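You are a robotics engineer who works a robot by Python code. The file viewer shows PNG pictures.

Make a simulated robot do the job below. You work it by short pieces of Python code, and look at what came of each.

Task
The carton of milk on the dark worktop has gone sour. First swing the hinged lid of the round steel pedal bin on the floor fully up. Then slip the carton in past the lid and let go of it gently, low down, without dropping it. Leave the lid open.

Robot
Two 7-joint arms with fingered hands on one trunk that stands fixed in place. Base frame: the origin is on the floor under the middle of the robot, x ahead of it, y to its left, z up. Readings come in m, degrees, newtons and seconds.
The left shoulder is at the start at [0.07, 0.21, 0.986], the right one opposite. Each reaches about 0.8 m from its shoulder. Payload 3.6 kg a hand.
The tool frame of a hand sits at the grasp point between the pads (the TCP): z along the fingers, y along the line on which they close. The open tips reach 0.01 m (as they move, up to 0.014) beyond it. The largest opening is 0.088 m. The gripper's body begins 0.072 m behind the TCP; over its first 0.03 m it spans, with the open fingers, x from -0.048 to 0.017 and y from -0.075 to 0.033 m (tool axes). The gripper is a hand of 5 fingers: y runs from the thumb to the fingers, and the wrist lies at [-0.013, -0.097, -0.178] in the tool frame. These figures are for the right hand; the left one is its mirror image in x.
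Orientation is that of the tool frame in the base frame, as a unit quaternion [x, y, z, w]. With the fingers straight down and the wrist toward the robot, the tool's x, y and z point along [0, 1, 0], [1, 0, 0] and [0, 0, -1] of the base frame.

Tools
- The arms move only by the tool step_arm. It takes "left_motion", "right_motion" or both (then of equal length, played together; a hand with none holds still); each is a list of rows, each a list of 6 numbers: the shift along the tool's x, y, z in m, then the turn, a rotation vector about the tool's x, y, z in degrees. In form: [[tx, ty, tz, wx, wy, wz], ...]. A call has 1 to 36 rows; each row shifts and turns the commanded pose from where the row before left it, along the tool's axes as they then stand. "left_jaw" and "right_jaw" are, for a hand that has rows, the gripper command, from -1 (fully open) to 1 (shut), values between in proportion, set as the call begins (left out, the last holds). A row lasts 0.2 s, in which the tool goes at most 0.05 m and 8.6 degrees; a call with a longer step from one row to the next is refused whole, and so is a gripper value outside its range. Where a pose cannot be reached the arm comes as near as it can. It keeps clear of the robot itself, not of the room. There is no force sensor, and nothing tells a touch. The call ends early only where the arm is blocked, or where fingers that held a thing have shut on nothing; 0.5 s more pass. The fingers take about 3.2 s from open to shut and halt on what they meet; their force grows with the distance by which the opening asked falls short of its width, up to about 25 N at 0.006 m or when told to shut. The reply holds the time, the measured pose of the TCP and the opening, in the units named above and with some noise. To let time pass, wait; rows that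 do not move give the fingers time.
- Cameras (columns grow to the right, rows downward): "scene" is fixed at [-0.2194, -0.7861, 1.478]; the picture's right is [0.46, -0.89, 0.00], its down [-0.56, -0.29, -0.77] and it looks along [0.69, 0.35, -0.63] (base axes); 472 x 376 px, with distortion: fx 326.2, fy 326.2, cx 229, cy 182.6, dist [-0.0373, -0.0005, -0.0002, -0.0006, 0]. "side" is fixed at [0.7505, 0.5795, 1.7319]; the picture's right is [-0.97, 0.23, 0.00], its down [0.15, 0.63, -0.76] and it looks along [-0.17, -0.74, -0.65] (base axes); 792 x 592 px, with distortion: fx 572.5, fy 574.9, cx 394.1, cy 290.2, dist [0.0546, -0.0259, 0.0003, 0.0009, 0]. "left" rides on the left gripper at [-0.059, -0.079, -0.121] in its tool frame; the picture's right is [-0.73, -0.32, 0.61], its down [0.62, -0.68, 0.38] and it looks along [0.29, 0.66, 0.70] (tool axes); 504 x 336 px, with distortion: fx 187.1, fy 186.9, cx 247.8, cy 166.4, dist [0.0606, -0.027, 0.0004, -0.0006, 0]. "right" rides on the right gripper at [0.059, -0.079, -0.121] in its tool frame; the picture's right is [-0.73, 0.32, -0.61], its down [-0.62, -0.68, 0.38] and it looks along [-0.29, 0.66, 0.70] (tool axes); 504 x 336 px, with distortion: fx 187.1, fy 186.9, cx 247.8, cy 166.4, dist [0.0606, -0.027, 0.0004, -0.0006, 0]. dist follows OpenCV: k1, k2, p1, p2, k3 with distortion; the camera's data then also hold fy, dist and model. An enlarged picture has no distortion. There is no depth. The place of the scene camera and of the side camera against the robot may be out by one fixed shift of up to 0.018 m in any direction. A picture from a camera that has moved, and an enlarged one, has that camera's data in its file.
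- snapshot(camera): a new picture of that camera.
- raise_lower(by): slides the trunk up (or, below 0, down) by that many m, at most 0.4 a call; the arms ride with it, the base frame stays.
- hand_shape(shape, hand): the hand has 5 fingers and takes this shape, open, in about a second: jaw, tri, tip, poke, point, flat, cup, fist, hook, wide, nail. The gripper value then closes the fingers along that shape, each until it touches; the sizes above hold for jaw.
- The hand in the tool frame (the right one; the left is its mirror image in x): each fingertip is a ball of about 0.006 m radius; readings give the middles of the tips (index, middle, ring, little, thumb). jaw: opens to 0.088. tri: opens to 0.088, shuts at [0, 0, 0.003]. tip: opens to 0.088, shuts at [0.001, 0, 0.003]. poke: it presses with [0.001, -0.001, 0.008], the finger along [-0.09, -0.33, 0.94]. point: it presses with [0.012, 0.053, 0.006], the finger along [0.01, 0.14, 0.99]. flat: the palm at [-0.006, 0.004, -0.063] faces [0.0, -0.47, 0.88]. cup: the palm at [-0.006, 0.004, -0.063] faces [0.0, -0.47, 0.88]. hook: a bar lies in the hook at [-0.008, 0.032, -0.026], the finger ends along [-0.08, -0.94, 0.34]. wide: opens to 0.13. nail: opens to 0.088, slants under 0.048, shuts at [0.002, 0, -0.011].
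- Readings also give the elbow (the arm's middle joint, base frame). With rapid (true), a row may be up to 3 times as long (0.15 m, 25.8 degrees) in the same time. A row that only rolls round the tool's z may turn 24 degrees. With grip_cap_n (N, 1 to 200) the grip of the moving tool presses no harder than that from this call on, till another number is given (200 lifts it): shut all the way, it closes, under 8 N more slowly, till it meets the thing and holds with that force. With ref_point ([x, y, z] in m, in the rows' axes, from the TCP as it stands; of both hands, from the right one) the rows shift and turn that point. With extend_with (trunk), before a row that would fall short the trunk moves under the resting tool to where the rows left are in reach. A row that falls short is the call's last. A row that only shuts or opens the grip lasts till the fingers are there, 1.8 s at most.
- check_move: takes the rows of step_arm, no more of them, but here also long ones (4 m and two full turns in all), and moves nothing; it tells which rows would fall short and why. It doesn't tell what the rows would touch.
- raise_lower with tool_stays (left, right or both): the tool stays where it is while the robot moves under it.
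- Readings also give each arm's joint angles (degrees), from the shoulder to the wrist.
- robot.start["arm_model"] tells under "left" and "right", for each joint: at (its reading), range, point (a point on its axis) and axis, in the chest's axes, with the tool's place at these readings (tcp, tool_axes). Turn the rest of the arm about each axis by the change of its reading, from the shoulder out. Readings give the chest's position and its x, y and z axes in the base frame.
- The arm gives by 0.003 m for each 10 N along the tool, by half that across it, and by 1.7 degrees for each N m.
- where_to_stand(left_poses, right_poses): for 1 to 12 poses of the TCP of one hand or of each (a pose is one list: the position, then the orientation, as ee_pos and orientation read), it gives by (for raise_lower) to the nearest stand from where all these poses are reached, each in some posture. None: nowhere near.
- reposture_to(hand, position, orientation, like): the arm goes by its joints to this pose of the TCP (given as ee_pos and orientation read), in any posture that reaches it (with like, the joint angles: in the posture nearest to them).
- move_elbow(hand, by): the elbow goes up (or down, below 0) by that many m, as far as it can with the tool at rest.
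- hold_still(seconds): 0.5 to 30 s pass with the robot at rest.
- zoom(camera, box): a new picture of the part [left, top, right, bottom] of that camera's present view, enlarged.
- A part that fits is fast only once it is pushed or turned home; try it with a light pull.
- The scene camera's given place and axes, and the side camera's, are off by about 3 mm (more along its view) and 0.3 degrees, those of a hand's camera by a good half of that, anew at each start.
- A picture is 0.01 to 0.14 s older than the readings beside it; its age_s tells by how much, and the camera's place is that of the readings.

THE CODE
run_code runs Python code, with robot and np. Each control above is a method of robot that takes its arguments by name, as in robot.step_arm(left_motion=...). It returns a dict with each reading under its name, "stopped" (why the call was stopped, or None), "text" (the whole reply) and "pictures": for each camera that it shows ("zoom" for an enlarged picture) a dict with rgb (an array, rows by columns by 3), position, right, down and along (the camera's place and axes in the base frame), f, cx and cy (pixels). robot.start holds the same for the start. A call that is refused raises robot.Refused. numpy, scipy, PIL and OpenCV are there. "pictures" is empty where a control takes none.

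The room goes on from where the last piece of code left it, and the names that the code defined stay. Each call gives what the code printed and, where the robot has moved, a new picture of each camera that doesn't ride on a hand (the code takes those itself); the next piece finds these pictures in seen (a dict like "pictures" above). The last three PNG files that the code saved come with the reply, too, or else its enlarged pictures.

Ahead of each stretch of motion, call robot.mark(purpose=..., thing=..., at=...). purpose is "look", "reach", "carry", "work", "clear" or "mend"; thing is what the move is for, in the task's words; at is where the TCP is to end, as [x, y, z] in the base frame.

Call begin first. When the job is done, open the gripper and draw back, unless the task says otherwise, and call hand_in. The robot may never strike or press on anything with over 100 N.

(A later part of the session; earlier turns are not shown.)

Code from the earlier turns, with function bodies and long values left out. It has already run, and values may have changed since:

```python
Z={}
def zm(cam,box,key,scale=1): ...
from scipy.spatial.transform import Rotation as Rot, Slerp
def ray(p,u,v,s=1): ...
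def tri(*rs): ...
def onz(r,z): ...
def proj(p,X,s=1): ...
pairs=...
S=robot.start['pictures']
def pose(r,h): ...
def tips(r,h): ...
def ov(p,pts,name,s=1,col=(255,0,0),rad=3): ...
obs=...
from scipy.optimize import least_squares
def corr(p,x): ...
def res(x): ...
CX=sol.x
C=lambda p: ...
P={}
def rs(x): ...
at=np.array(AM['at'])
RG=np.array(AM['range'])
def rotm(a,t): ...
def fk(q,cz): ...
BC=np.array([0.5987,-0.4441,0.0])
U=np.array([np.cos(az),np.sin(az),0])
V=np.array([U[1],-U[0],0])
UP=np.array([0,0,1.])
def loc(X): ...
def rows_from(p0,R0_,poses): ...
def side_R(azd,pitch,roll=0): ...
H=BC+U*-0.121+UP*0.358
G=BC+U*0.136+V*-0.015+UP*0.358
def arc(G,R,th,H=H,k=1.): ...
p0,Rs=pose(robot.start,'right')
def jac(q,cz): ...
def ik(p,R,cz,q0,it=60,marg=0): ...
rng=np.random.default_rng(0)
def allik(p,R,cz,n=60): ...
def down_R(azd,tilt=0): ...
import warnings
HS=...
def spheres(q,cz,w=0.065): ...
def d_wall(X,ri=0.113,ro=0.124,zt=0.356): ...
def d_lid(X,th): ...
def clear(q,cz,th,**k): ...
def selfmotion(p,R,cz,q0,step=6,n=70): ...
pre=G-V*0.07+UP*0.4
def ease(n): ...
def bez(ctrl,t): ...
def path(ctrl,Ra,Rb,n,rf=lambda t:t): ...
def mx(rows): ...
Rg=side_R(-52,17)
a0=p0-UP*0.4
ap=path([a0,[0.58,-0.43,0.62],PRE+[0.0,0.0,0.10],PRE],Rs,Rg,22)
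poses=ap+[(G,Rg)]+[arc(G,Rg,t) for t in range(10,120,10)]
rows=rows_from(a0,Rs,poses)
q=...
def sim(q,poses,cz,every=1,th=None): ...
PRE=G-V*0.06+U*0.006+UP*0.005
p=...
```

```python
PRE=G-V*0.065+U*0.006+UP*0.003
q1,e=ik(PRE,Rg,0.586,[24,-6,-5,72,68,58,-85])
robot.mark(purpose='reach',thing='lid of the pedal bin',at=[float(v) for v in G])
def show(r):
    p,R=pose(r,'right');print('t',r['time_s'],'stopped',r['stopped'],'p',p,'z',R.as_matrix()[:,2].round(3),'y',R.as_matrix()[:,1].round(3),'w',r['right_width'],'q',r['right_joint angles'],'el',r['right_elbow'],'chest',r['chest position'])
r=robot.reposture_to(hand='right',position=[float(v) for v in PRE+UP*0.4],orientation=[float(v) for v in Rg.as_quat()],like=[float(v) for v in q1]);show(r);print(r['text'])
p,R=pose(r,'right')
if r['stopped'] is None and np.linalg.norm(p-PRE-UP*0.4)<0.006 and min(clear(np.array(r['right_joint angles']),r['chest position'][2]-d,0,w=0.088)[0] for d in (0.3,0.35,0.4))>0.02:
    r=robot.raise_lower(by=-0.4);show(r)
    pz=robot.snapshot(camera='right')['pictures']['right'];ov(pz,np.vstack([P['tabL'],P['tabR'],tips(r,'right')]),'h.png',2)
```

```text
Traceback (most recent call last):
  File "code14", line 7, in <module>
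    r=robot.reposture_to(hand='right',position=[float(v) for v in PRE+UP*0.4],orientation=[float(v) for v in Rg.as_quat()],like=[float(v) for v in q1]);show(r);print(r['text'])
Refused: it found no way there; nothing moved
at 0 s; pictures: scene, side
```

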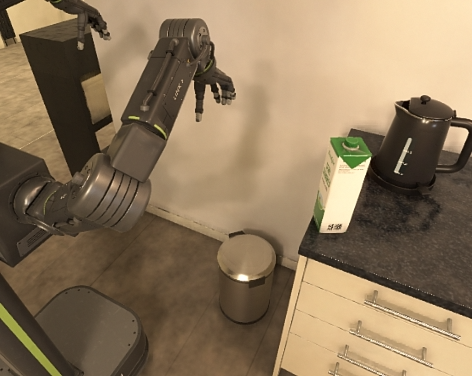

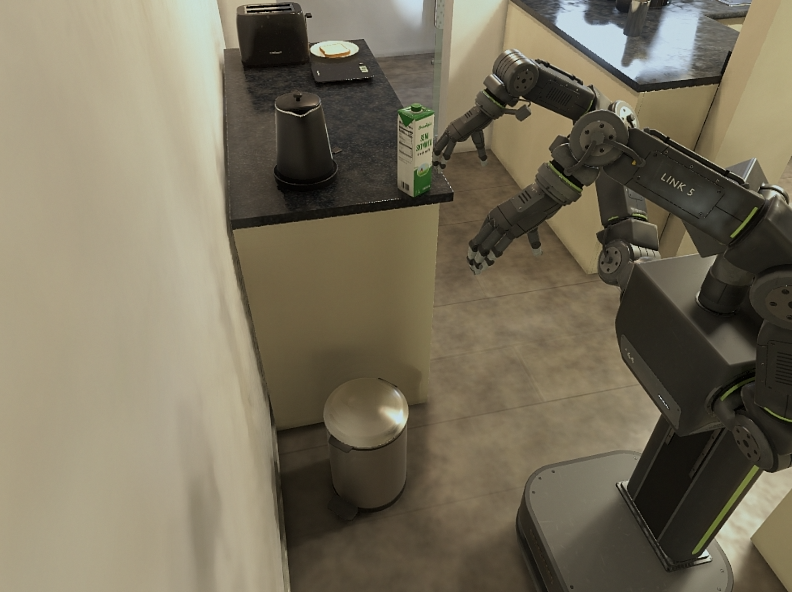

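```python
def path2(ctrl,Ra,Rb,n,w1=np.zeros(3),w2=np.zeros(3)):
    d=(Rb*Ra.inv()).as_rotvec()
    return [(bez(ctrl,t),Rot.from_rotvec(bez([0*d,d/3+w1,2*d/3+w2,d],t))*Ra) for t in ease(n)]
def run(q,poses,cz):
    Q=[np.array(q,float)]
    for p,R in poses:
        q,e=ik(p,R,cz,q,it=12)
        if e>1e-3: return None
        Q.append(q)
    return np.array(Q)
import time
t0=time.time();found=[]
arcp=[(G,Rg)]+[arc(G,Rg,t) for t in range(10,120,10)]
while time.time()-t0<40:
    x=rng.normal(size=12)*np.r_[[0.08]*6,[0.4]*6]
    ap=path2([a0,a0+(PRE-a0)/3+x[:3],a0+(PRE-a0)*2/3+x[3:6],PRE],Rs,Rg,24,x[6:9],x[9:])
    Q=run(at,ap+arcp,0.586)
    if Q is None: continue
    L=np.linalg.norm(np.diff([a0]+[p for p,R in ap],axis=0),axis=1).sum()
    cl=min(min(clear(q,.586,0,w=0.088)[::2]) for q in Q[10:25])
    found.append((np.abs(np.diff(Q[:25],axis=0)).max(),L,cl,Q[24],Q[-1],x))
print(len(found))
for f in sorted(found,key=lambda f:f[0])[:25]: print(round(f[0]),round(f[1],2),f[2],f[3].round(),f[4].round(),f[5].round(2))
```

```text
302
13 0.51 0.014 [ 31.  14. -37.  72. -81. -81.  92.] [ 37.  13.  38. 124. -26. -81. 102.] [-0.06 -0.01 -0.02  0.09 -0.09  0.14 -0.86 -0.42  0.94  0.33  0.24  0.29]
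13 0.53 -0.007 [ 31.  14. -37.  72. -81. -81.  92.] [ 37.  13.  38. 124. -26. -81. 102.] [-0.02  0.01  0.01 -0.06 -0.28  0.1  -0.09 -0.36  0.01  0.1   0.16  0.39]
14 0.54 -0.007 [ 31.  14. -37.  72. -81. -81.  92.] [ 37.  13.  38. 124. -26. -81. 102.] [-0.04 -0.05  0.02 -0.02 -0.19 -0.1  -0.05 -0.17 -0.7   0.73  0.37  0.34]
14 0.51 -0.007 [ 31.  14. -37.  72. -81. -81.  92.] [ 37.  13.  38. 124. -26. -81. 102.] [ 0.12  0.01 -0.05 -0.08 -0.16 -0.   -0.01 -0.33  0.36  0.48  0.37  0.26]
15 0.51 0.026 [ 31.  14. -37.  72. -81. -81.  92.] [ 37.  13.  38. 124. -26. -81. 102.] [ 0.03 -0.17  0.    0.02  0.07 -0.06 -0.2  -0.58  0.03  0.41  0.55  0.28]
15 0.52 0.016 [ 31.  14. -37.  72. -81. -81.  92.] [ 37.  13.  38. 124. -26. -81. 102.] [-0.06 -0.01 -0.19 -0.09 -0.05 -0.01 -0.72  0.48  0.59  0.94  0.22  0.13]
15 0.48 0.03 [ 28.   8. -27.  72. -91. -74.  92.] [ 39.  11.  39. 124. -27. -80. 100.] [ 0.03  0.03 -0.02  0.03  0.05 -0.04 -0.49 -0.43  0.67  0.83  0.2   0.68]
15 0.53 0.0 [ 31.  14. -37.  72. -81. -81.  92.] [ 37.  13.  38. 124. -26. -81. 102.] [-0.06 -0.1  -0.13  0.05 -0.08  0.05  0.23  0.13 -0.44  0.57  0.31  0.65]
15 0.49 0.009 [ 31.  14. -37.  72. -81. -81.  92.] [ 37.  13.  38. 124. -26. -81. 102.] [ 0.02 -0.   -0.04  0.05 -0.04  0.06  0.12 -0.44  0.52  0.02  0.2   0.68]
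15 0.53 -0.007 [ 29.  11. -31.  72. -87. -77.  92.] [ 37.  13.  38. 124. -26. -81. 102.] [ 0.04 -0.08  0.05  0.13 -0.09 -0.06 -1.05 -0.62  0.78  0.78  0.32  0.16]
15 0.51 -0.004 [ 31.  14. -37.  72. -81. -81.  92.] [ 37.  13.  38. 124. -26. -81. 102.] [-0.02 -0.07  0.04  0.08 -0.12  0.   -0.16 -0.47  0.09  0.49  0.15 -0.09]
16 0.49 0.01 [ 31.  14. -37.  72. -81. -81.  92.] [ 37.  13.  38. 124. -26. -81. 102.] [ 0.    0.02 -0.07 -0.02 -0.03 -0.04  0.33 -0.13  0.19  0.43  0.31  0.56]
16 0.52 -0.007 [ 31.  14. -37.  72. -81. -81.  92.] [ 37.  13.  38. 124. -26. -81. 102.] [ 0.03 -0.05 -0.   -0.03 -0.2   0.03  0.04 -0.4  -0.12 -0.15  0.07  0.74]
16 0.5 0.002 [ 31.  14. -37.  72. -81. -81.  92.] [ 37.  13.  38. 124. -26. -81. 102.] [-0.02  0.1  -0.06  0.03 -0.05 -0.07  0.64 -0.06 -0.14  0.83  0.27  0.82]
16 0.54 -0.007 [ 31.  14. -37.  72. -81. -81.  92.] [ 37.  13.  38. 124. -26. -81. 102.] [-0.04 -0.15 -0.07  0.03 -0.11  0.05 -0.22 -0.27  0.08  0.42  0.03  0.34]
16 0.49 0.029 [ 31.  14. -37.  72. -81. -81.  92.] [ 37.  13.  38. 124. -26. -81. 102.] [-0.03 -0.01 -0.07 -0.01  0.02  0.12  0.33 -0.2  -0.08  0.91  0.04  0.93]
16 0.51 0.005 [ 31.  14. -37.  72. -81. -81.  92.] [ 37.  13.  38. 124. -26. -81. 102.] [-0.   -0.04 -0.18  0.01 -0.08  0.1   0.27  0.09 -0.14  0.28 -0.22  0.1 ]
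16 0.5 0.022 [ 31.  14. -37.  72. -81. -81.  92.] [ 37.  13.  38. 124. -26. -81. 102.] [ 0.09 -0.03 -0.08 -0.13 -0.   -0.03 -0.06 -0.16  0.59  0.35  0.31  0.69]
16 0.49 0.022 [ 31.  14. -37.  72. -81. -81.  92.] [ 37.  13.  38. 124. -26. -81. 102.] [ 0.13  0.06 -0.08 -0.12  0.01  0.1  -0.42 -0.37  0.96  0.01 -0.13  1.  ]
16 0.48 0.012 [ 31.  14. -37.  72. -81. -81.  92.] [ 37.  13.  38. 124. -26. -81. 102.] [ 0.02 -0.01  0.   -0.03 -0.04  0.06 -0.19 -0.34  0.75  0.14  0.1   0.13]
17 0.5 0.033 [ 31.  14. -37.  72. -81. -81.  92.] [ 37.  13.  38. 124. -26. -81. 102.] [ 0.01 -0.08 -0.11 -0.02  0.07  0.01 -0.02  0.01  0.44  0.73  0.19  0.64]
17 0.55 -0.007 [ 31.  14. -37.  72. -81. -81.  92.] [ 37.  13.  38. 124. -26. -81. 102.] [-0.04 -0.14 -0.15  0.02 -0.07 -0.11 -0.62 -0.08 -0.03  0.21  0.1   0.73]
17 0.49 -0.004 [ 31.  14. -37.  72. -81. -81.  92.] [ 37.  13.  38. 124. -26. -81. 102.] [ 0.02 -0.02 -0.02 -0.01 -0.11  0.06 -0.15  0.14  0.14  0.74 -0.09  0.68]
17 0.52 0.022 [ 31.  14. -37.  72. -81. -81.  92.] [ 37.  13.  38. 124. -26. -81. 102.] [-0.12 -0.15  0.09 -0.04  0.02  0.04 -0.45  0.15  0.28  0.37  0.12  0.55]
17 0.49 -0.005 [ 31.  14. -37.  72. -81. -81.  92.] [ 37.  13.  38. 124. -26. -81. 102.] [ 0.02 -0.03 -0.06  0.02 -0.02 -0.1  -0.21 -0.44  0.77 -0.66  0.6   0.43]
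at 0 s; pictures: none, as the robot has not moved
```

```python
def mk(x,n=24): return path2([a0,a0+(PRE-a0)/3+x[:3],a0+(PRE-a0)*2/3+x[3:6],PRE],Rs,Rg,n,x[6:9],x[9:])
def cost(x):
    ap=mk(x);Q=run(at,ap,0.586)
    if Q is None: return 1e3,None
    rw=np.array(rows_from(a0,Rs,ap));L=np.linalg.norm(rw[:,:3],axis=1).sum();A=np.linalg.norm(rw[:,3:],axis=1).sum()
    cl=min(min(clear(q,.586,0,w=0.088)[::2])-(0.045 if i<8 else 0.03) for i,q in enumerate(Q[12:25]))
    dq=np.abs(np.diff(Q,axis=0)).max()
    return dq/20+L*4+A/60+max(0,-cl)*60+max(0,abs(Q[-1][5])-68)/10,(round(dq),round(L,3),round(A),cl,Q[-1].round())
def optimise(cost,starts,sig,T=40):
    pop=sorted([(*cost(x),x) for x in starts],key=lambda a:a[0])[:6];t0=time.time()
    while time.time()-t0<T:
        x=pop[rng.integers(len(pop))][2]+rng.normal(size=len(sig))*sig*rng.choice([.1,.25,.5]);pop.append((*cost(x),x));pop=sorted(pop,key=lambda a:a[0])[:6]
    return pop
print('q6>0 ones',sum(f[3][5]>0 for f in found))
pop=optimise(cost,[f[5] for f in sorted(found,key=lambda f:f[0])[:80]],np.r_[[0.08]*6,[0.4]*6])
print(pop[0]);xb=pop[0][2]
ap=mk(xb);rows=rows_from(a0,Rs,ap+arcp);print(mx(rows[:24]))
print(robot.check_move(right_motion=rows)['text'])
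qe=sim(at,ap+arcp,0.586,2)
```

```text
q6>0 ones 1
(np.float64(5.473630516298203), (13, np.float64(0.504), 90, np.float64(0.0), array([ 31.,  14., -37.,  72., -81., -81.,  92.])), array([ 0.0147, -0.0353, -0.182 , -0.0179,  0.0777, -0.0341,  0.0879, -0.2621, -0.0818,  0.5889,  0.6638,  0.5748]))
(24, np.float64(0.034), np.float64(7.7))
every row is in reach
right fingertips at the last pose, as now bent (base frame): [[0.421, -0.624, 0.988], [0.424, -0.621, 0.975], [0.423, -0.615, 0.962], [0.411, -0.602, 0.951], [0.462, -0.539, 1.02]]
0 [ 0.375 -0.428  0.732] [ 24. 125.   8.  95. 123. -80.   9.] 0.0 el [ 0.02 -0.46  0.76]
2 [ 0.385 -0.426  0.702] [ 29. 121.   2. 103. 117. -74.  14.] 0.0 el [ 0.02 -0.47  0.74]
4 [ 0.405 -0.42   0.651] [ 37. 118. -10. 115. 105. -63.  25.] 0.0 el [ 0.01 -0.48  0.72]
6 [ 0.43  -0.406  0.59 ] [ 38. 116. -21. 125.  87. -50.  41.] 0.0001 el [ 0.01 -0.49  0.7 ]
8 [ 0.459 -0.385  0.533] [ 31. 109. -24. 131.  61. -48.  62.] 0.0001 el [ 0.05 -0.5   0.68]
10 [ 0.491 -0.356  0.486] [ 23.  90. -18. 133.  41. -60.  67.] 0.0 el [ 0.1  -0.52  0.59]
12 [ 0.522 -0.327  0.451] [ 26.  69. -22. 131.  23. -73.  62.] 0.0 el [ 0.15 -0.49  0.49]
14 [ 0.554 -0.303  0.426] [ 29.  55. -31. 126.   3. -78.  63.] 0.0 el [ 0.18 -0.45  0.44]
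16 [ 0.584 -0.288  0.405] [ 30.  44. -39. 118. -21. -81.  67.] 0.0 el [ 0.21 -0.41  0.4 ]
18 [ 0.61  -0.283  0.386] [ 30.  33. -42. 104. -45. -81.  73.] 0.0 el [ 0.22 -0.36  0.36]
20 [ 0.629 -0.284  0.371] [ 30.  22. -42.  87. -66. -81.  83.] 0.0 el [ 0.24 -0.31  0.35]
22 [ 0.64  -0.286  0.362] [ 31.  15. -38.  74. -79. -81.  91.] 0.0 el [ 0.25 -0.27  0.34]
24 [ 0.684 -0.337  0.358] [ 38.  15. -36.  57. -80. -75. 101.] 0.0 el [ 0.28 -0.27  0.37]
26 [ 0.673 -0.348  0.446] [ 39.  16. -28.  75. -74. -77. 100.] 0.0001 el [ 0.28 -0.28  0.37]
28 [ 0.641 -0.38   0.523] [ 38.  18. -19.  90. -66. -80. 101.] 0.0 el [ 0.27 -0.3   0.37]
30 [ 0.593 -0.428  0.581] [ 38.  18.  -6. 104. -58. -81. 101.] 0.0001 el [ 0.27 -0.3   0.37]
32 [ 0.534 -0.488  0.611] [ 37.  16.  10. 115. -47. -81. 102.] 0.0001 el [ 0.27 -0.3   0.37]
34 [ 0.472 -0.551  0.611] [ 37.  14.  28. 122. -34. -81. 102.] 0.0 el [ 0.27 -0.3   0.37]
35 [ 0.441 -0.582  0.6  ] [ 37.  13.  38. 124. -26. -81. 102.] 0.0 el [ 0.27 -0.3   0.37]
at 0 s; pictures: scene, side
```

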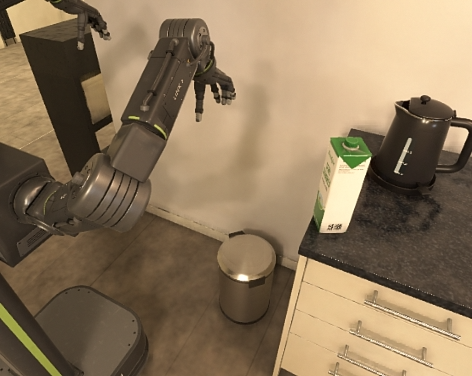

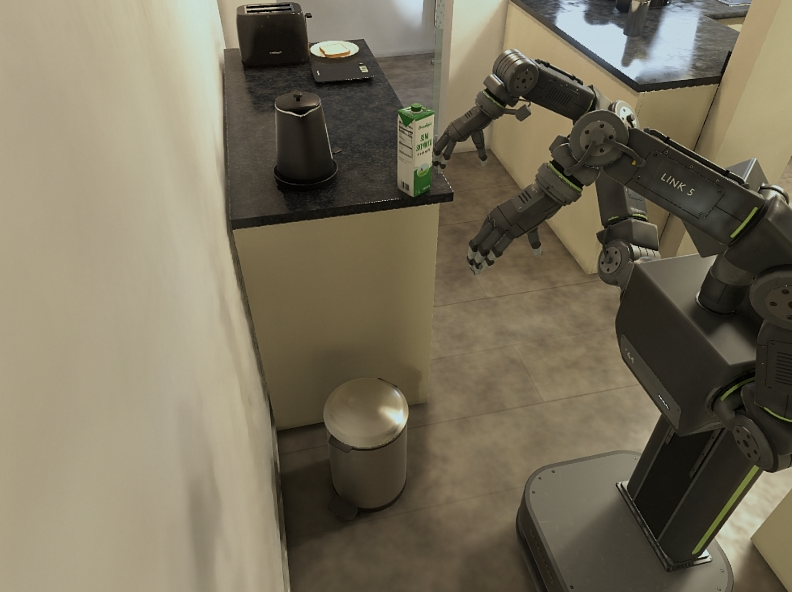

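```python
robot.mark(purpose='reach',thing='lid of the pedal bin',at=[float(v) for v in G])
r=robot.step_arm(right_motion=rows[:24],right_jaw=0.15);show(r)
print(PRE+UP*0.4,(Rg.inv()*pose(r,'right')[1]).as_rotvec(degrees=True))
print([clear(np.array(r['right_joint angles']),r['chest position'][2]-d,0,w=0.04) for d in (0.3,0.35,0.4)])
for z in (0.1,0.15,0.2,0.25,0.3): print(z,onz(ray(C(S['side']),527,510),z),onz(ray(C(S['scene']),112,302),z),onz(ray(C(S['side']),590,455),z))
```

```text
t 5.4 stopped None p [ 0.6405 -0.2848  0.762 ] z [ 0.591 -0.753 -0.288] y [ 0.18  -0.225  0.958] w 0.038 q [28.2, 9.6, -29.2, 72.8, -88.9, -75.8, 90.9] el [0.2355, -0.2505, 0.7302] chest [0.0013, -0.0008, 0.9862]
[ 0.6414 -0.2868  0.761 ] [-0.2526  0.1114 -0.1872]
[(np.float64(0.088), 'fing', np.float64(0.076), 'fing'), (np.float64(0.049), 'fing', np.float64(0.041), 'fing'), (np.float64(0.032), 'fing', np.float64(0.02), 'fing')]
0.1 [ 0.1702 -0.1754  0.1   ] [0.2611 0.0774 0.1   ] [-0.103  -0.3044  0.1   ]
0.15 [ 0.1882 -0.152   0.15  ] [0.2439 0.0463 0.15  ] [-0.0766 -0.277   0.15  ]
0.2 [ 0.2062 -0.1285  0.2   ] [0.2267 0.0152 0.2   ] [-0.0502 -0.2496  0.2   ]
0.25 [ 0.2242 -0.105   0.25  ] [ 0.2094 -0.0159  0.25  ] [-0.0238 -0.2221  0.25  ]
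0.3 [ 0.2422 -0.0815  0.3   ] [ 0.1922 -0.047   0.3   ] [ 0.0026 -0.1947  0.3   ]
at 5 s; pictures: scene, side
```

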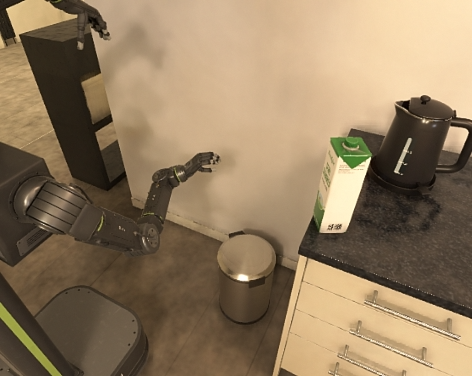

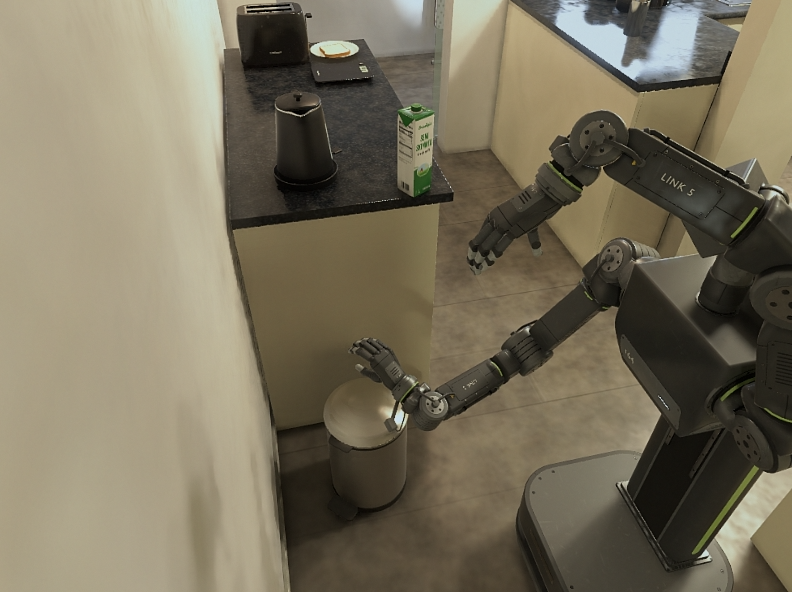

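```python
r=robot.raise_lower(by=-0.4);show(r)
def W(u,v,z): return BC+U*u+V*v+UP*z
TAB=np.array([W(.119,.0385,.3595),W(.1448,.033,.3595),W(.1448,-.033,.3595),W(.119,-.0385,.3595)])
pz=robot.snapshot(camera='right')['pictures']['right'];Z['h1']=pz;ov(pz,np.vstack([TAB,tips(r,'right')]),'h.png',3)
pz=robot.zoom(camera='side',box=[305,405,425,505])['pictures']['zoom'];ov(C(pz),np.vstack([TAB,tips(r,'right')]),'d.png',1)
pz=robot.zoom(camera='scene',box=[190,205,270,265])['pictures']['zoom'];ov(C(pz),np.vstack([TAB,tips(r,'right')]),'s.png',2)
print(loc(tips(r,'right')),r['right_fingertips'])
```

```text
t 10.7 stopped None p [ 0.6413 -0.2836  0.3621] z [ 0.591 -0.753 -0.288] y [ 0.18  -0.225  0.958] w 0.038 q [28.4, 9.3, -28.9, 72.7, -89.1, -75.4, 90.8] el [0.238, -0.2452, 0.3261] chest [0.0001, -0.0001, 0.5858]
[[ 0.1481 -0.072   0.3848]
 [ 0.1343 -0.0738  0.3845]
 [ 0.121  -0.0781  0.3862]
 [ 0.1098 -0.0882  0.3903]
 [ 0.1444 -0.0872  0.3373]] [[0.0051, 0.0246, 0.0028], [-0.0088, 0.0242, 0.0029], [-0.0225, 0.0251, -0.0001], [-0.0349, 0.0265, -0.0095], [-0.0003, -0.0251, 0.0025]]
at 11 s; pictures: scene, side, h.png, d.png, s.png
```

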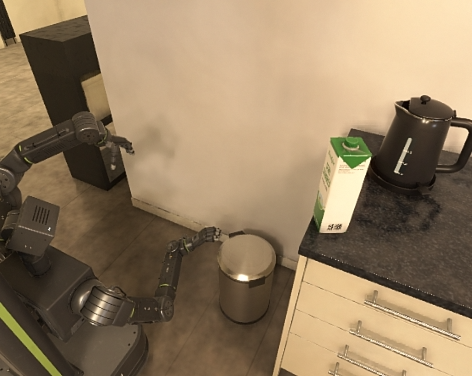

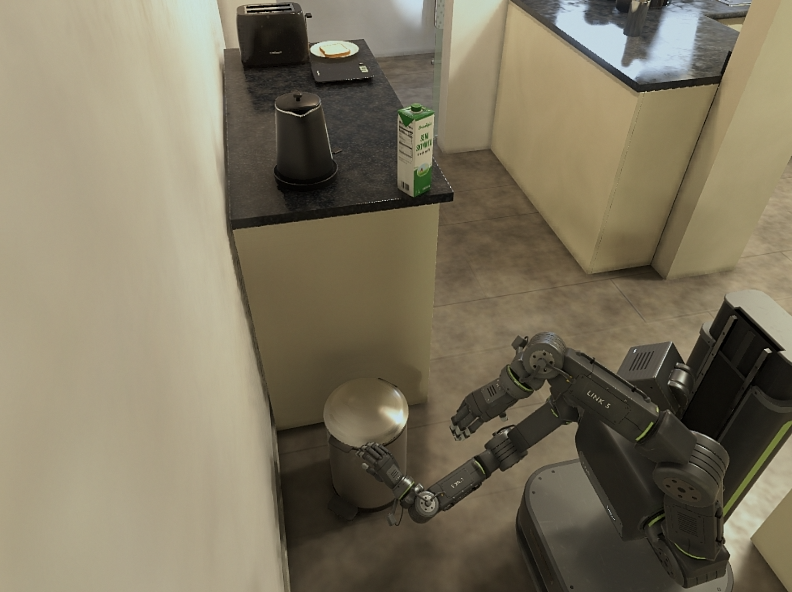

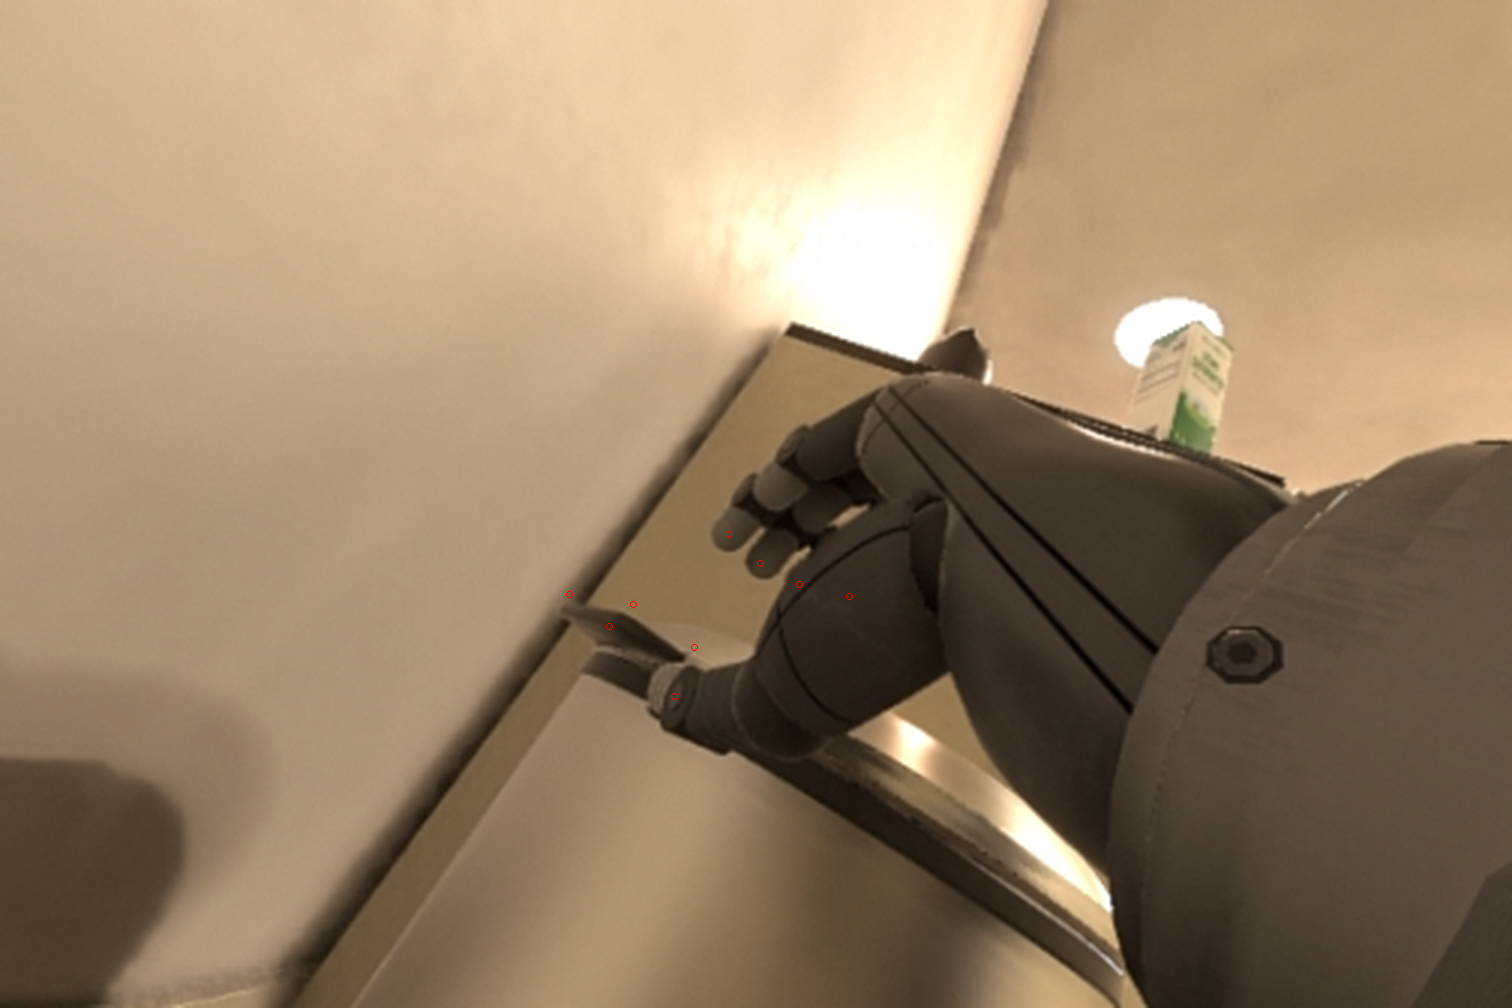

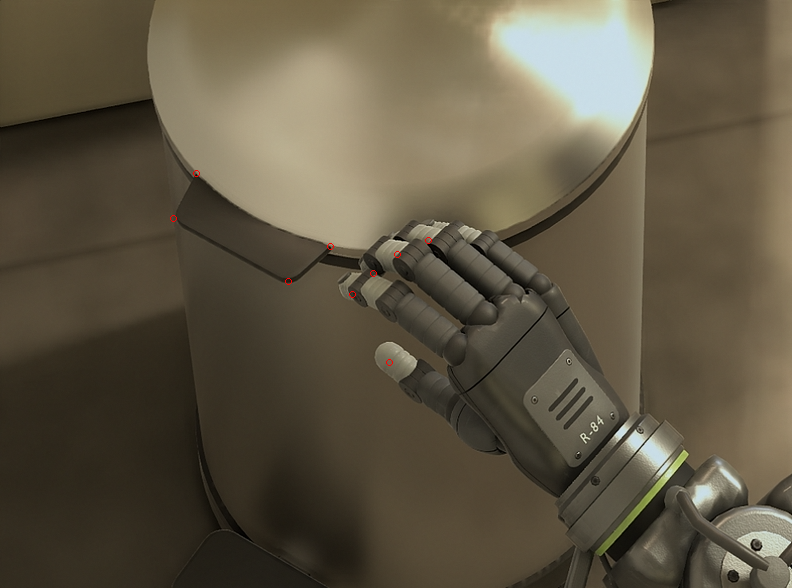

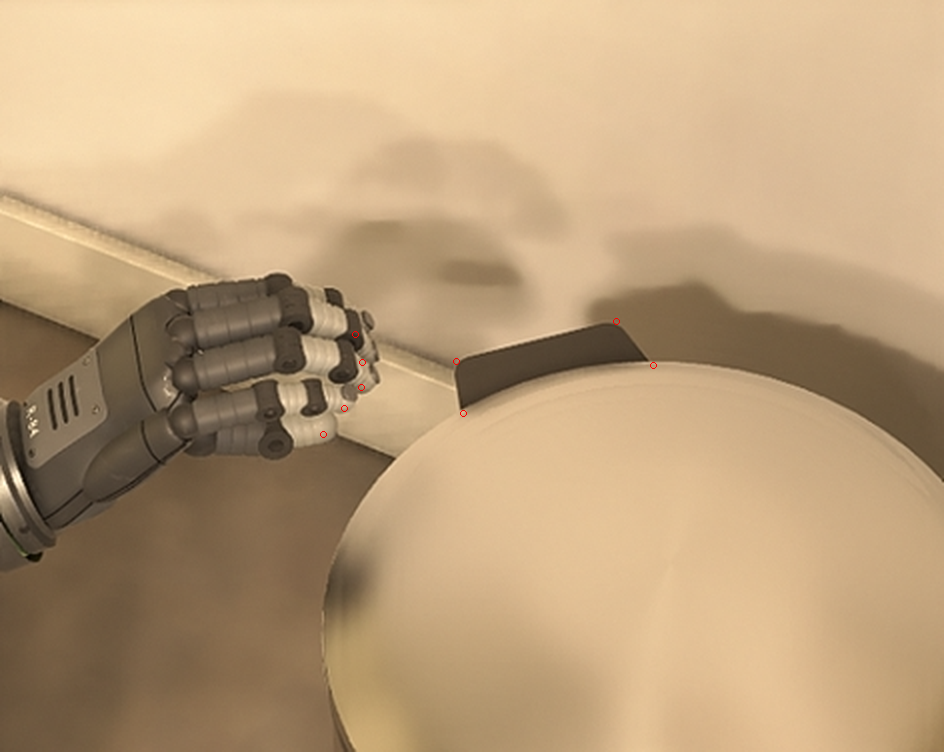

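```python
T1=tips(r,'right')
Z['s1']=pz;Z['d1']=robot.zoom(camera='side',box=[305,405,425,505])['pictures']['zoom']
obs+=[('s1',2,(324,429),T1[4]),('d1',1,(389,356),T1[4]),('d1',1,(352,287),T1[0]),('s1',2,(345,402),T1[3])]
sol=least_squares(res,CX);CX=sol.x;print(CX,np.abs(sol.fun).max())
for k,(a,b) in {'tabL':((262,94),(264,544)),'tabR':((410,57),(139,473)),'hR':((653,546),(467,62)),'hL':((486,595),(588,118))}.items():
    P[k],e=tri(ray(C(Z['sl']),*a,2),ray(C(Z['dl']),*b));print(k,P[k],loc(P[k]),e)
for k,(a,b) in pairs.items():
    P[k],e=tri(ray(C(Z['sc']),*a,2),ray(C(Z['dc']),*b));print(k,P[k],e)
s=least_squares(rs,[.6,-.44,.36,.11],loss='soft_l1',f_scale=0.002);print(s.x)
ph=robot.zoom(camera='right',box=[170,160,290,260])['pictures']['zoom'];Z['h2']=ph
ov(ph,np.vstack([TAB-UP*0.004,TAB-UP*0.007,T1]),'h.png',2)
```

```text
[ 0.0063  0.009  -0.0011 -0.0003 -0.0012  0.0006  0.0013  0.0017  0.0001  0.0006  0.0015 -0.0007  0.0053 -0.001   0.0004] 1.8585693249341626
tabL [ 0.6774 -0.316   0.3552] [[ 0.1465 -0.0339  0.3552]] [0.0002, 0.0002]
tabR [ 0.7246 -0.3634  0.3558] [[0.1458 0.033  0.3558]] [0.0001, 0.0001]
hR [ 0.5385 -0.5522  0.3622] [[-0.1192  0.033   0.3622]] [0.0002, 0.0002]
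hL [ 0.4902 -0.5052  0.3627] [[-0.1197 -0.0344  0.3627]] [0.0003, 0.0003]
cap [ 0.3883 -0.7421  1.1352] [0.0002, 0.0002]
top front-left [ 0.4019 -0.699   1.1211] [0.0001, 0.0001]
top front right [ 0.3433 -0.7297  1.121 ] [0.0001, 0.0001]
top back left [ 0.4327 -0.7566  1.1207] [0.0006, 0.0006]
bot front right [ 0.3447 -0.7295  0.9007] [0.0004, 0.0004]
bot front left [ 0.3982 -0.7026  0.8966] [0.0014, 0.0014]
[ 0.5988 -0.4438  0.3554  0.125 ]
at 11 s; pictures: h.png
```

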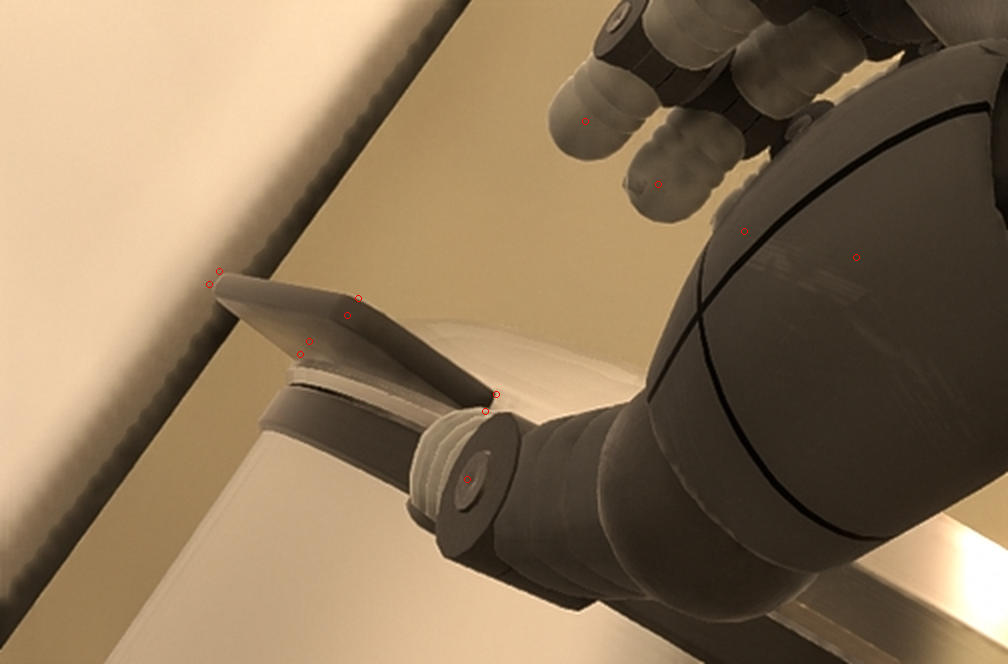

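```python
H=W(-0.122,0,0.352);TAB=TAB-UP*0.004
pc,Rc=pose(r,'right')
G=pc+(W(0.1355,-0.012,0.3375)-T1[4]);print(loc(G))
poses=[(pc+(G-pc)*t,Rc) for t in ease(6)]+[arc(G,Rc,52*t) for t in ease(13)]
rows=rows_from(pc,Rc,poses);print(mx(rows))
r=robot.step_arm(right_motion=rows[:6]);show(r);print(loc(tips(r,'right')))
ph=robot.zoom(camera='right',box=[170,160,290,260])['pictures']['zoom'];Z['h3']=ph;ov(ph,np.vstack([TAB,tips(r,'right')]),'h0.png',2)
assert r['stopped'] is None and np.linalg.norm(pose(r,'right')[0]-G)<0.004
robot.mark(purpose='work',thing='lid of the pedal bin',at=[float(v) for v in arc(G,Rc,100)[0]])
r=robot.step_arm(right_motion=rows[6:]);show(r);print(poses[-1][0])
def lidpts(th,X=None): return H+Rot.from_rotvec(V*th,degrees=True).apply((TAB if X is None else X)-H)
ph=robot.zoom(camera='right',box=[170,160,290,260])['pictures']['zoom'];Z['h4']=ph;ov(ph,np.vstack([lidpts(50.3),tips(r,'right')]),'h.png',2)
pz=robot.zoom(camera='side',box=[290,310,450,470])['pictures']['zoom'];Z['d4']=pz;ov(C(pz),np.vstack([lidpts(50.3),tips(r,'right')]),'d.png',2)
```

```text
[[ 0.1353 -0.0072  0.3623]]
(19, np.float64(0.028), np.float64(6.3))
t 13.0 stopped None p [ 0.6887 -0.3444  0.3615] z [ 0.591 -0.753 -0.288] y [ 0.18  -0.225  0.958] w 0.038 q [36.7, 12.1, -27.1, 57.7, -87.6, -69.5, 100.0] el [0.2709, -0.2601, 0.3588] chest [0.0002, -0.0002, 0.586]
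[[ 0.1381  0.0044  0.3842]
 [ 0.1243  0.0026  0.3839]
 [ 0.111  -0.0017  0.3856]
 [ 0.0998 -0.0118  0.3897]
 [ 0.1344 -0.0108  0.3367]]
t 16.0 stopped None p [ 0.6154 -0.4155  0.5632] z [ 0.785 -0.555 -0.276] y [-0.337 -0.756  0.56 ] w 0.0384 q [37.4, 12.6, -4.9, 98.8, -65.3, -74.0, 97.3] el [0.2767, -0.2718, 0.3652] chest [0.0002, -0.0003, 0.586]
[ 0.6171 -0.4153  0.5625]
at 16 s; pictures: scene, side, h0.png, h.png, d.png
```

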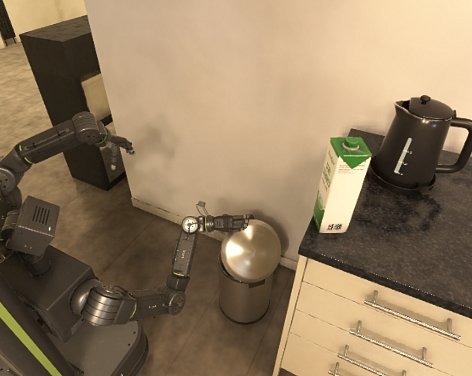

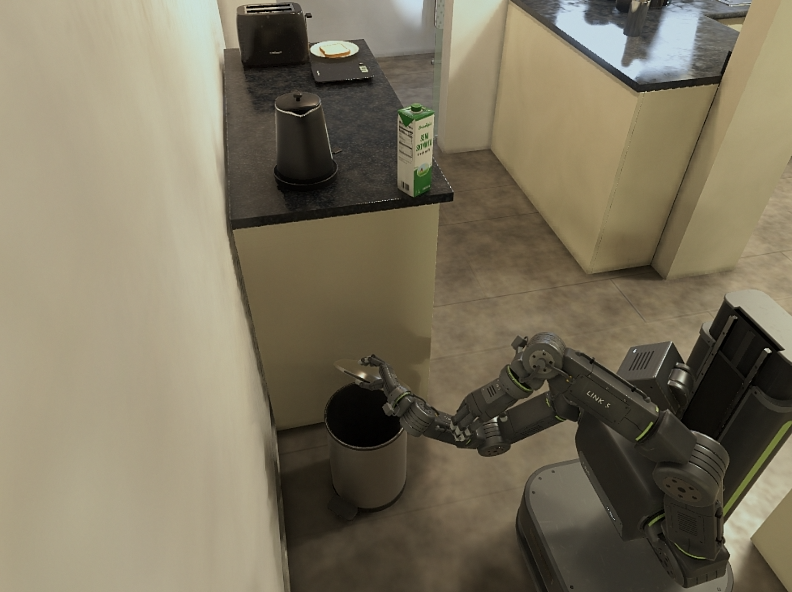

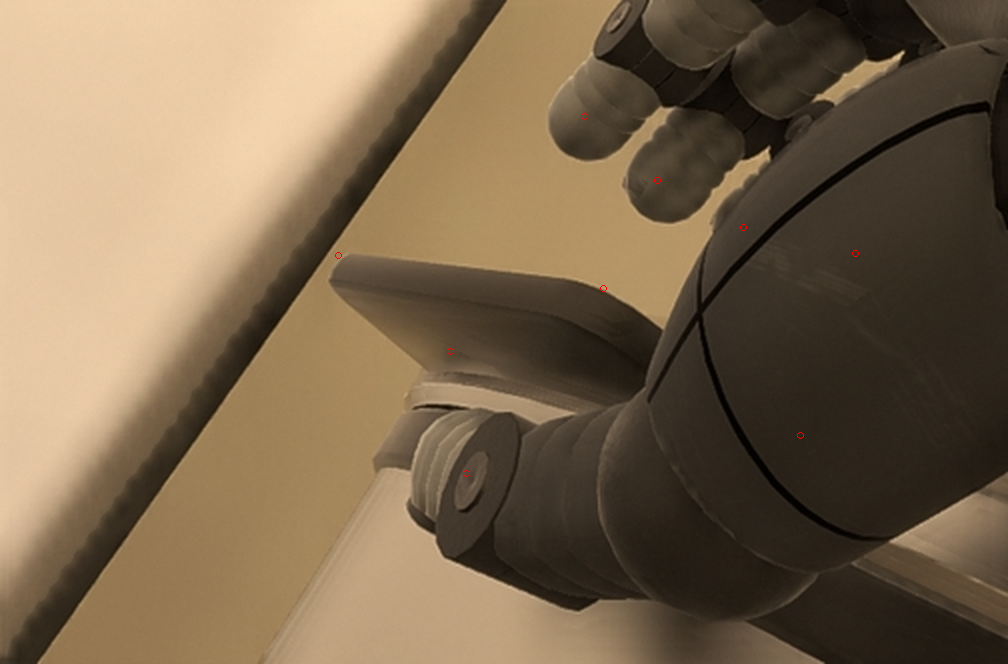

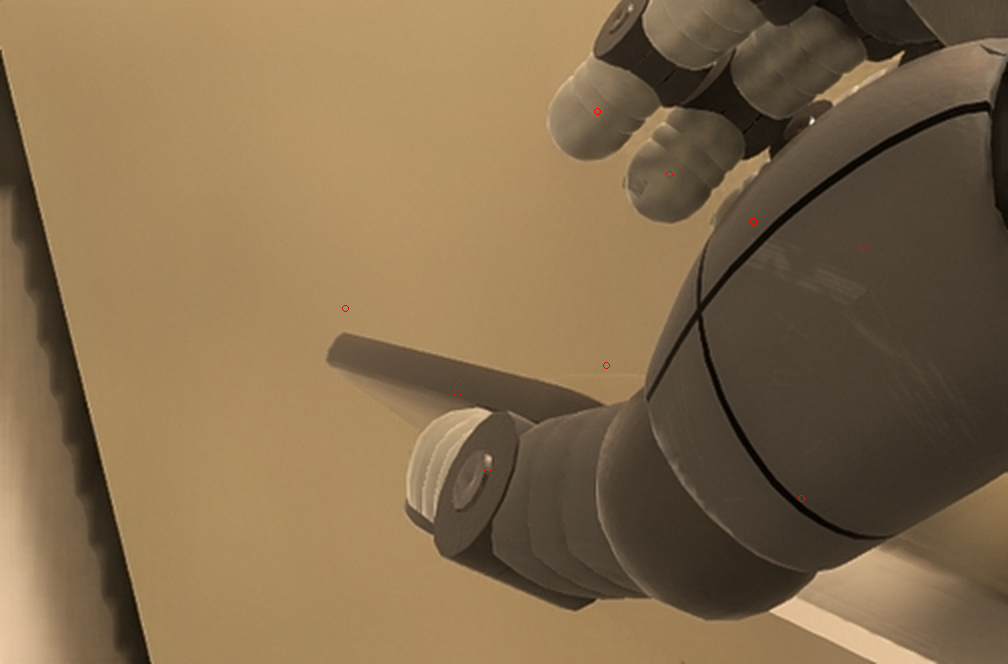

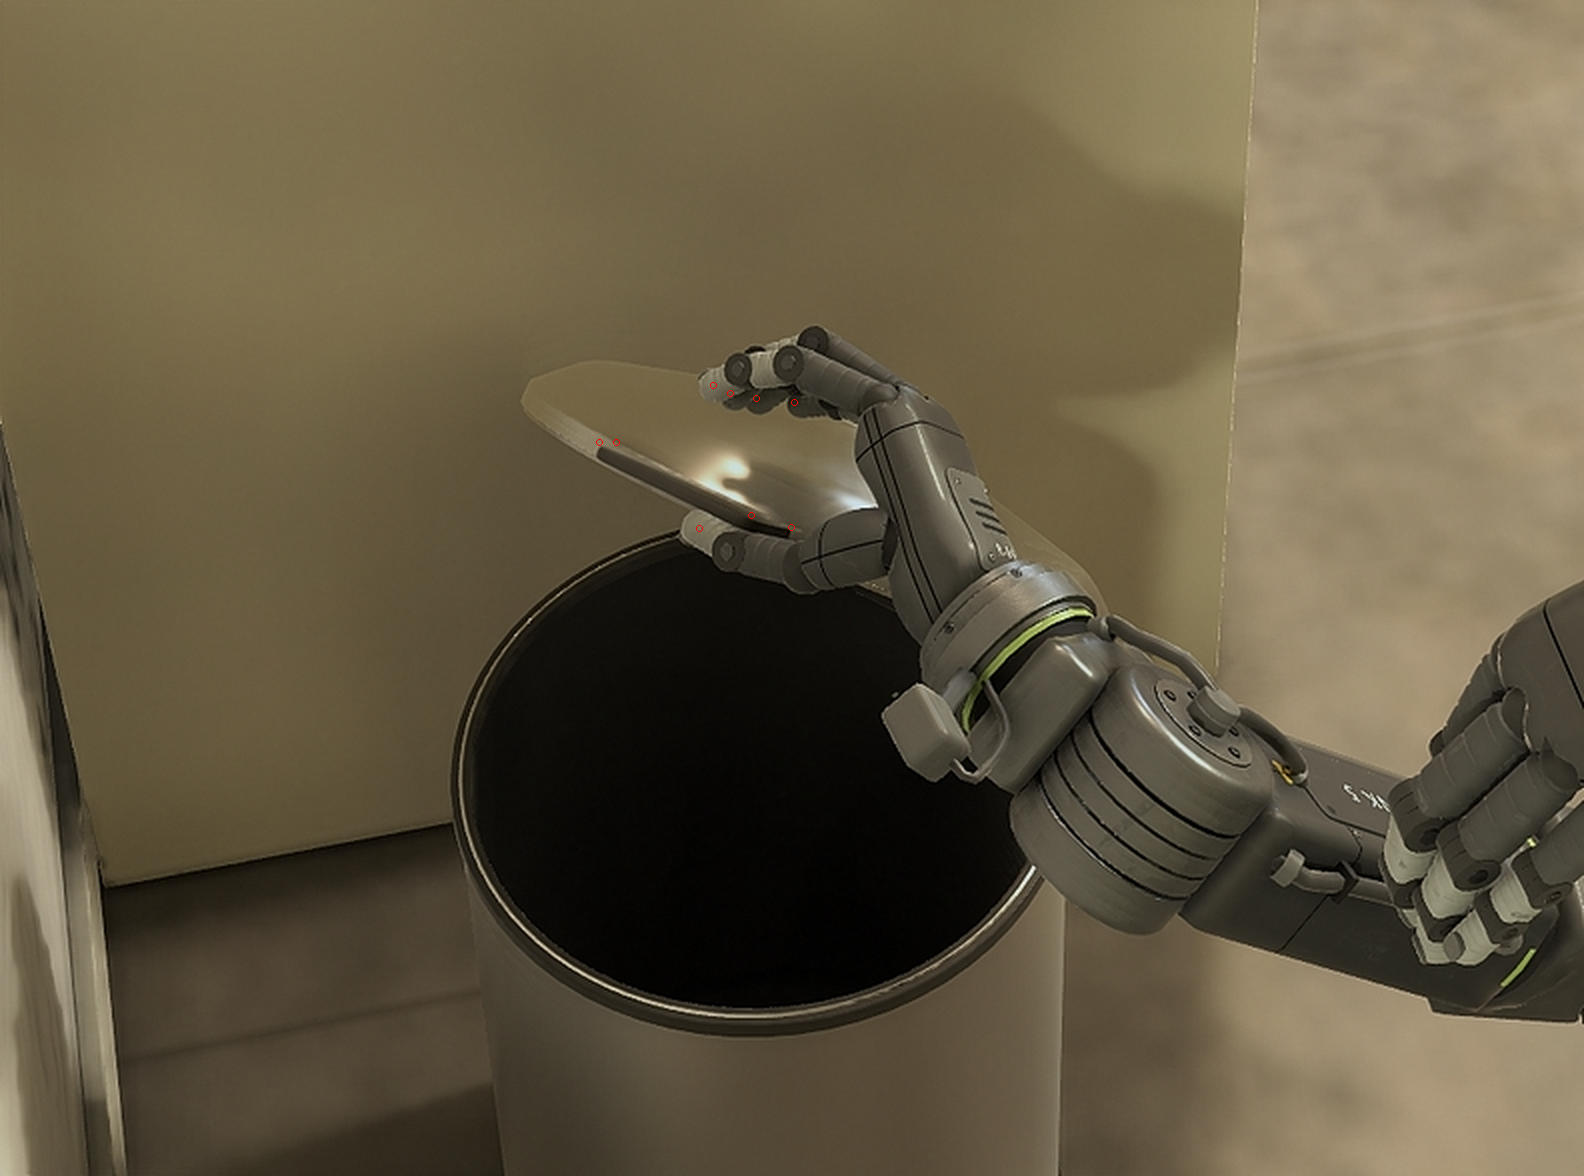

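```python
def onv(r_,v): o,d=r_;return o+d*((BC+V*v-o)@V)/(d@V)
A=loc(onv(ray(Z['h3'],347,255,2),0.03))[0];A2=loc(onv(ray(Z['h2'],227,274,2),0.03))[0];B=loc(onv(ray(Z['h4'],343,334,2),0.03))[0]
print(A2,A,B,'radii',np.hypot(A[0]+.122,A[2]-.352),np.hypot(B[0]+.122,B[2]-.352),'angle',np.degrees(np.arctan2(B[2]-.352,B[0]+.122)))
th_=loc(tips(r,'right'))[4];print('thumb',th_,np.hypot(th_[0]+.122,th_[2]-.352))
pz=robot.zoom(camera='scene',box=[205,205,295,295])['pictures']['zoom'];Z['s4']=pz
a=np.linspace(0,2*np.pi,25);RIM=np.array([W(.125*np.cos(t),.125*np.sin(t),.3555) for t in a])
ov(C(pz),np.vstack([lidpts(49.8),lidpts(49.8,RIM),tips(r,'right')]),'s.png',3)
```

```text
[0.1442 0.03   0.3555] [0.1449 0.03   0.3557] [0.0481 0.03   0.5569] radii 0.2669614679847551 0.2662968701571635 angle 50.29807971002744
thumb [ 0.0523 -0.0146  0.5475] 0.2619179415709841
at 16 s; pictures: s.png
```

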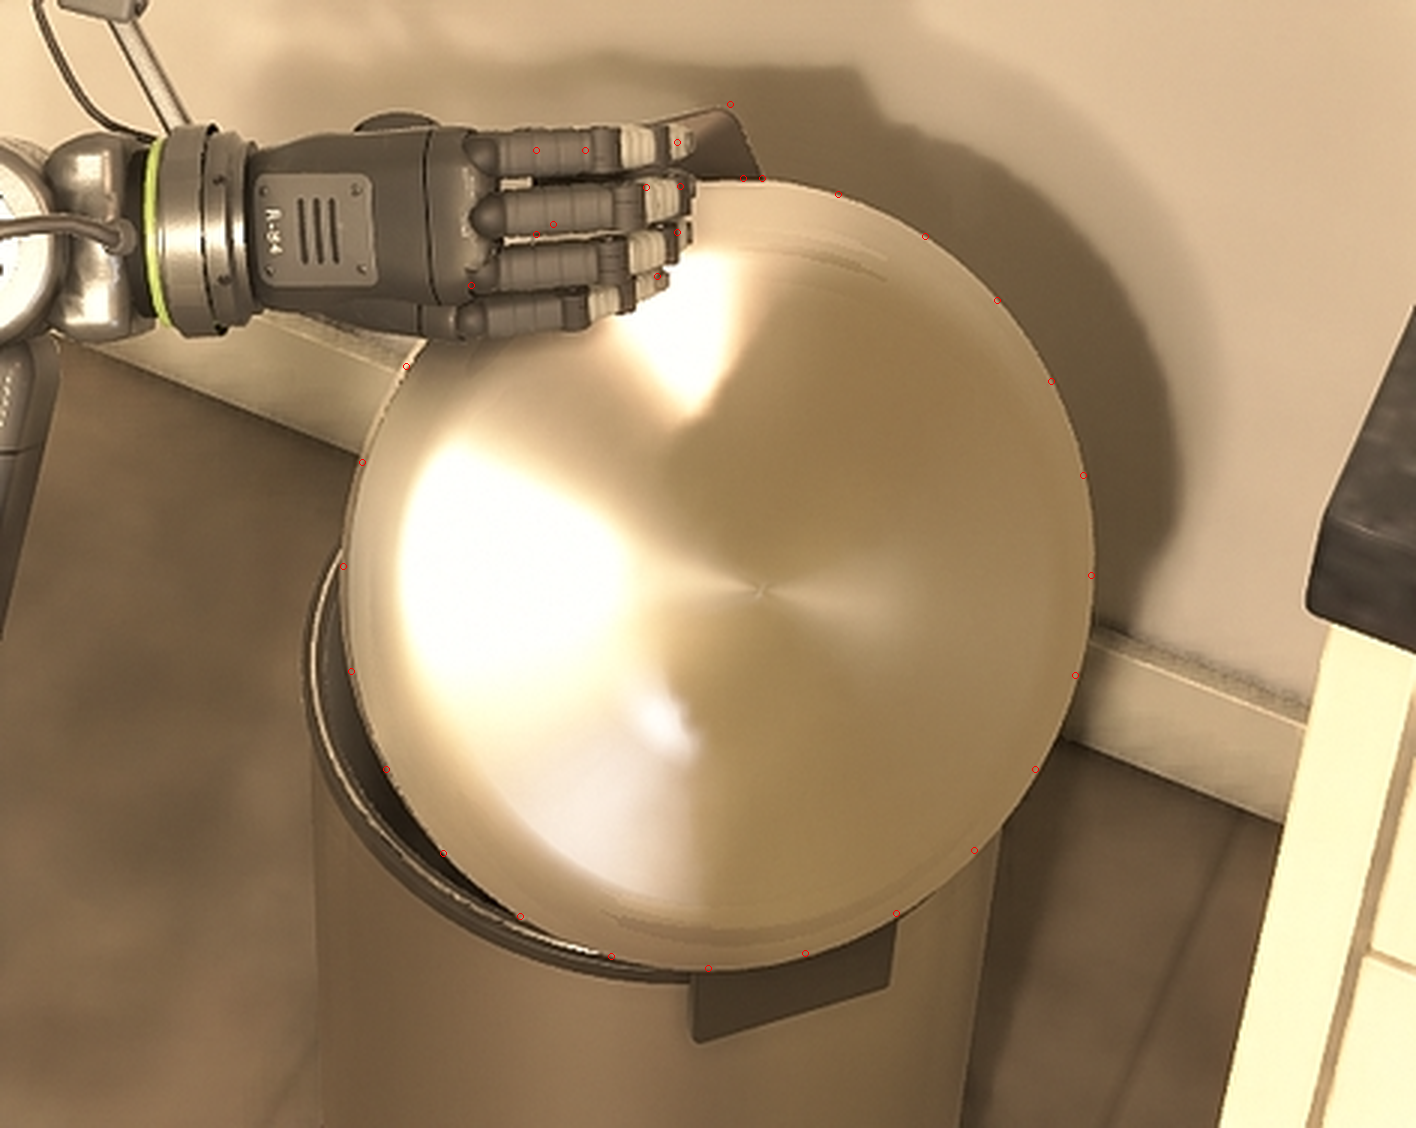

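```python
pcmd,Rcmd=poses[-1]
def go(poses,**k):
    global pcmd,Rcmd,r
    rows=rows_from(pcmd,Rcmd,poses);print(mx(rows))
    r=robot.step_arm(right_motion=rows,**k);pcmd,Rcmd=poses[-1];show(r)
    p,R=pose(r,'right');print('err',(p-pcmd).round(4),(R*Rcmd.inv()).as_rotvec(degrees=True).round(2));return r
G2=G-U*0.004
go([arc(G+(G2-G)*t,Rc,52+32*t) for t in ease(9)])
def lidlook(th):
    ph=robot.zoom(camera='right',box=[170,160,290,260])['pictures']['zoom'];Z['h5']=ph;ov(ph,np.vstack([lidpts(th),tips(r,'right')]),'h.png',2)
    pz=robot.zoom(camera='side',box=[290,290,470,530])['pictures']['zoom'];Z['d5']=pz;ov(C(pz),np.vstack([lidpts(th),lidpts(th,RIM),RIM-UP*0.01,tips(r,'right')]),'d.png',2)
lidlook(81.7)
```

```text
(9, np.float64(0.025), np.float64(5.6))
t 18.4 stopped None p [ 0.5229 -0.5121  0.6089] z [ 0.868 -0.472 -0.152] y [-0.468 -0.881  0.061] w 0.0377 q [38.6, 9.7, 18.9, 116.2, -47.2, -74.5, 96.5] el [0.2799, -0.2673, 0.3697] chest [-0.0, -0.0004, 0.5859]
err [-0.0013 -0.0026 -0.0004] [ 0.27 -0.1  -0.05]
at 18 s; pictures: scene, side, h.png, d.png
```

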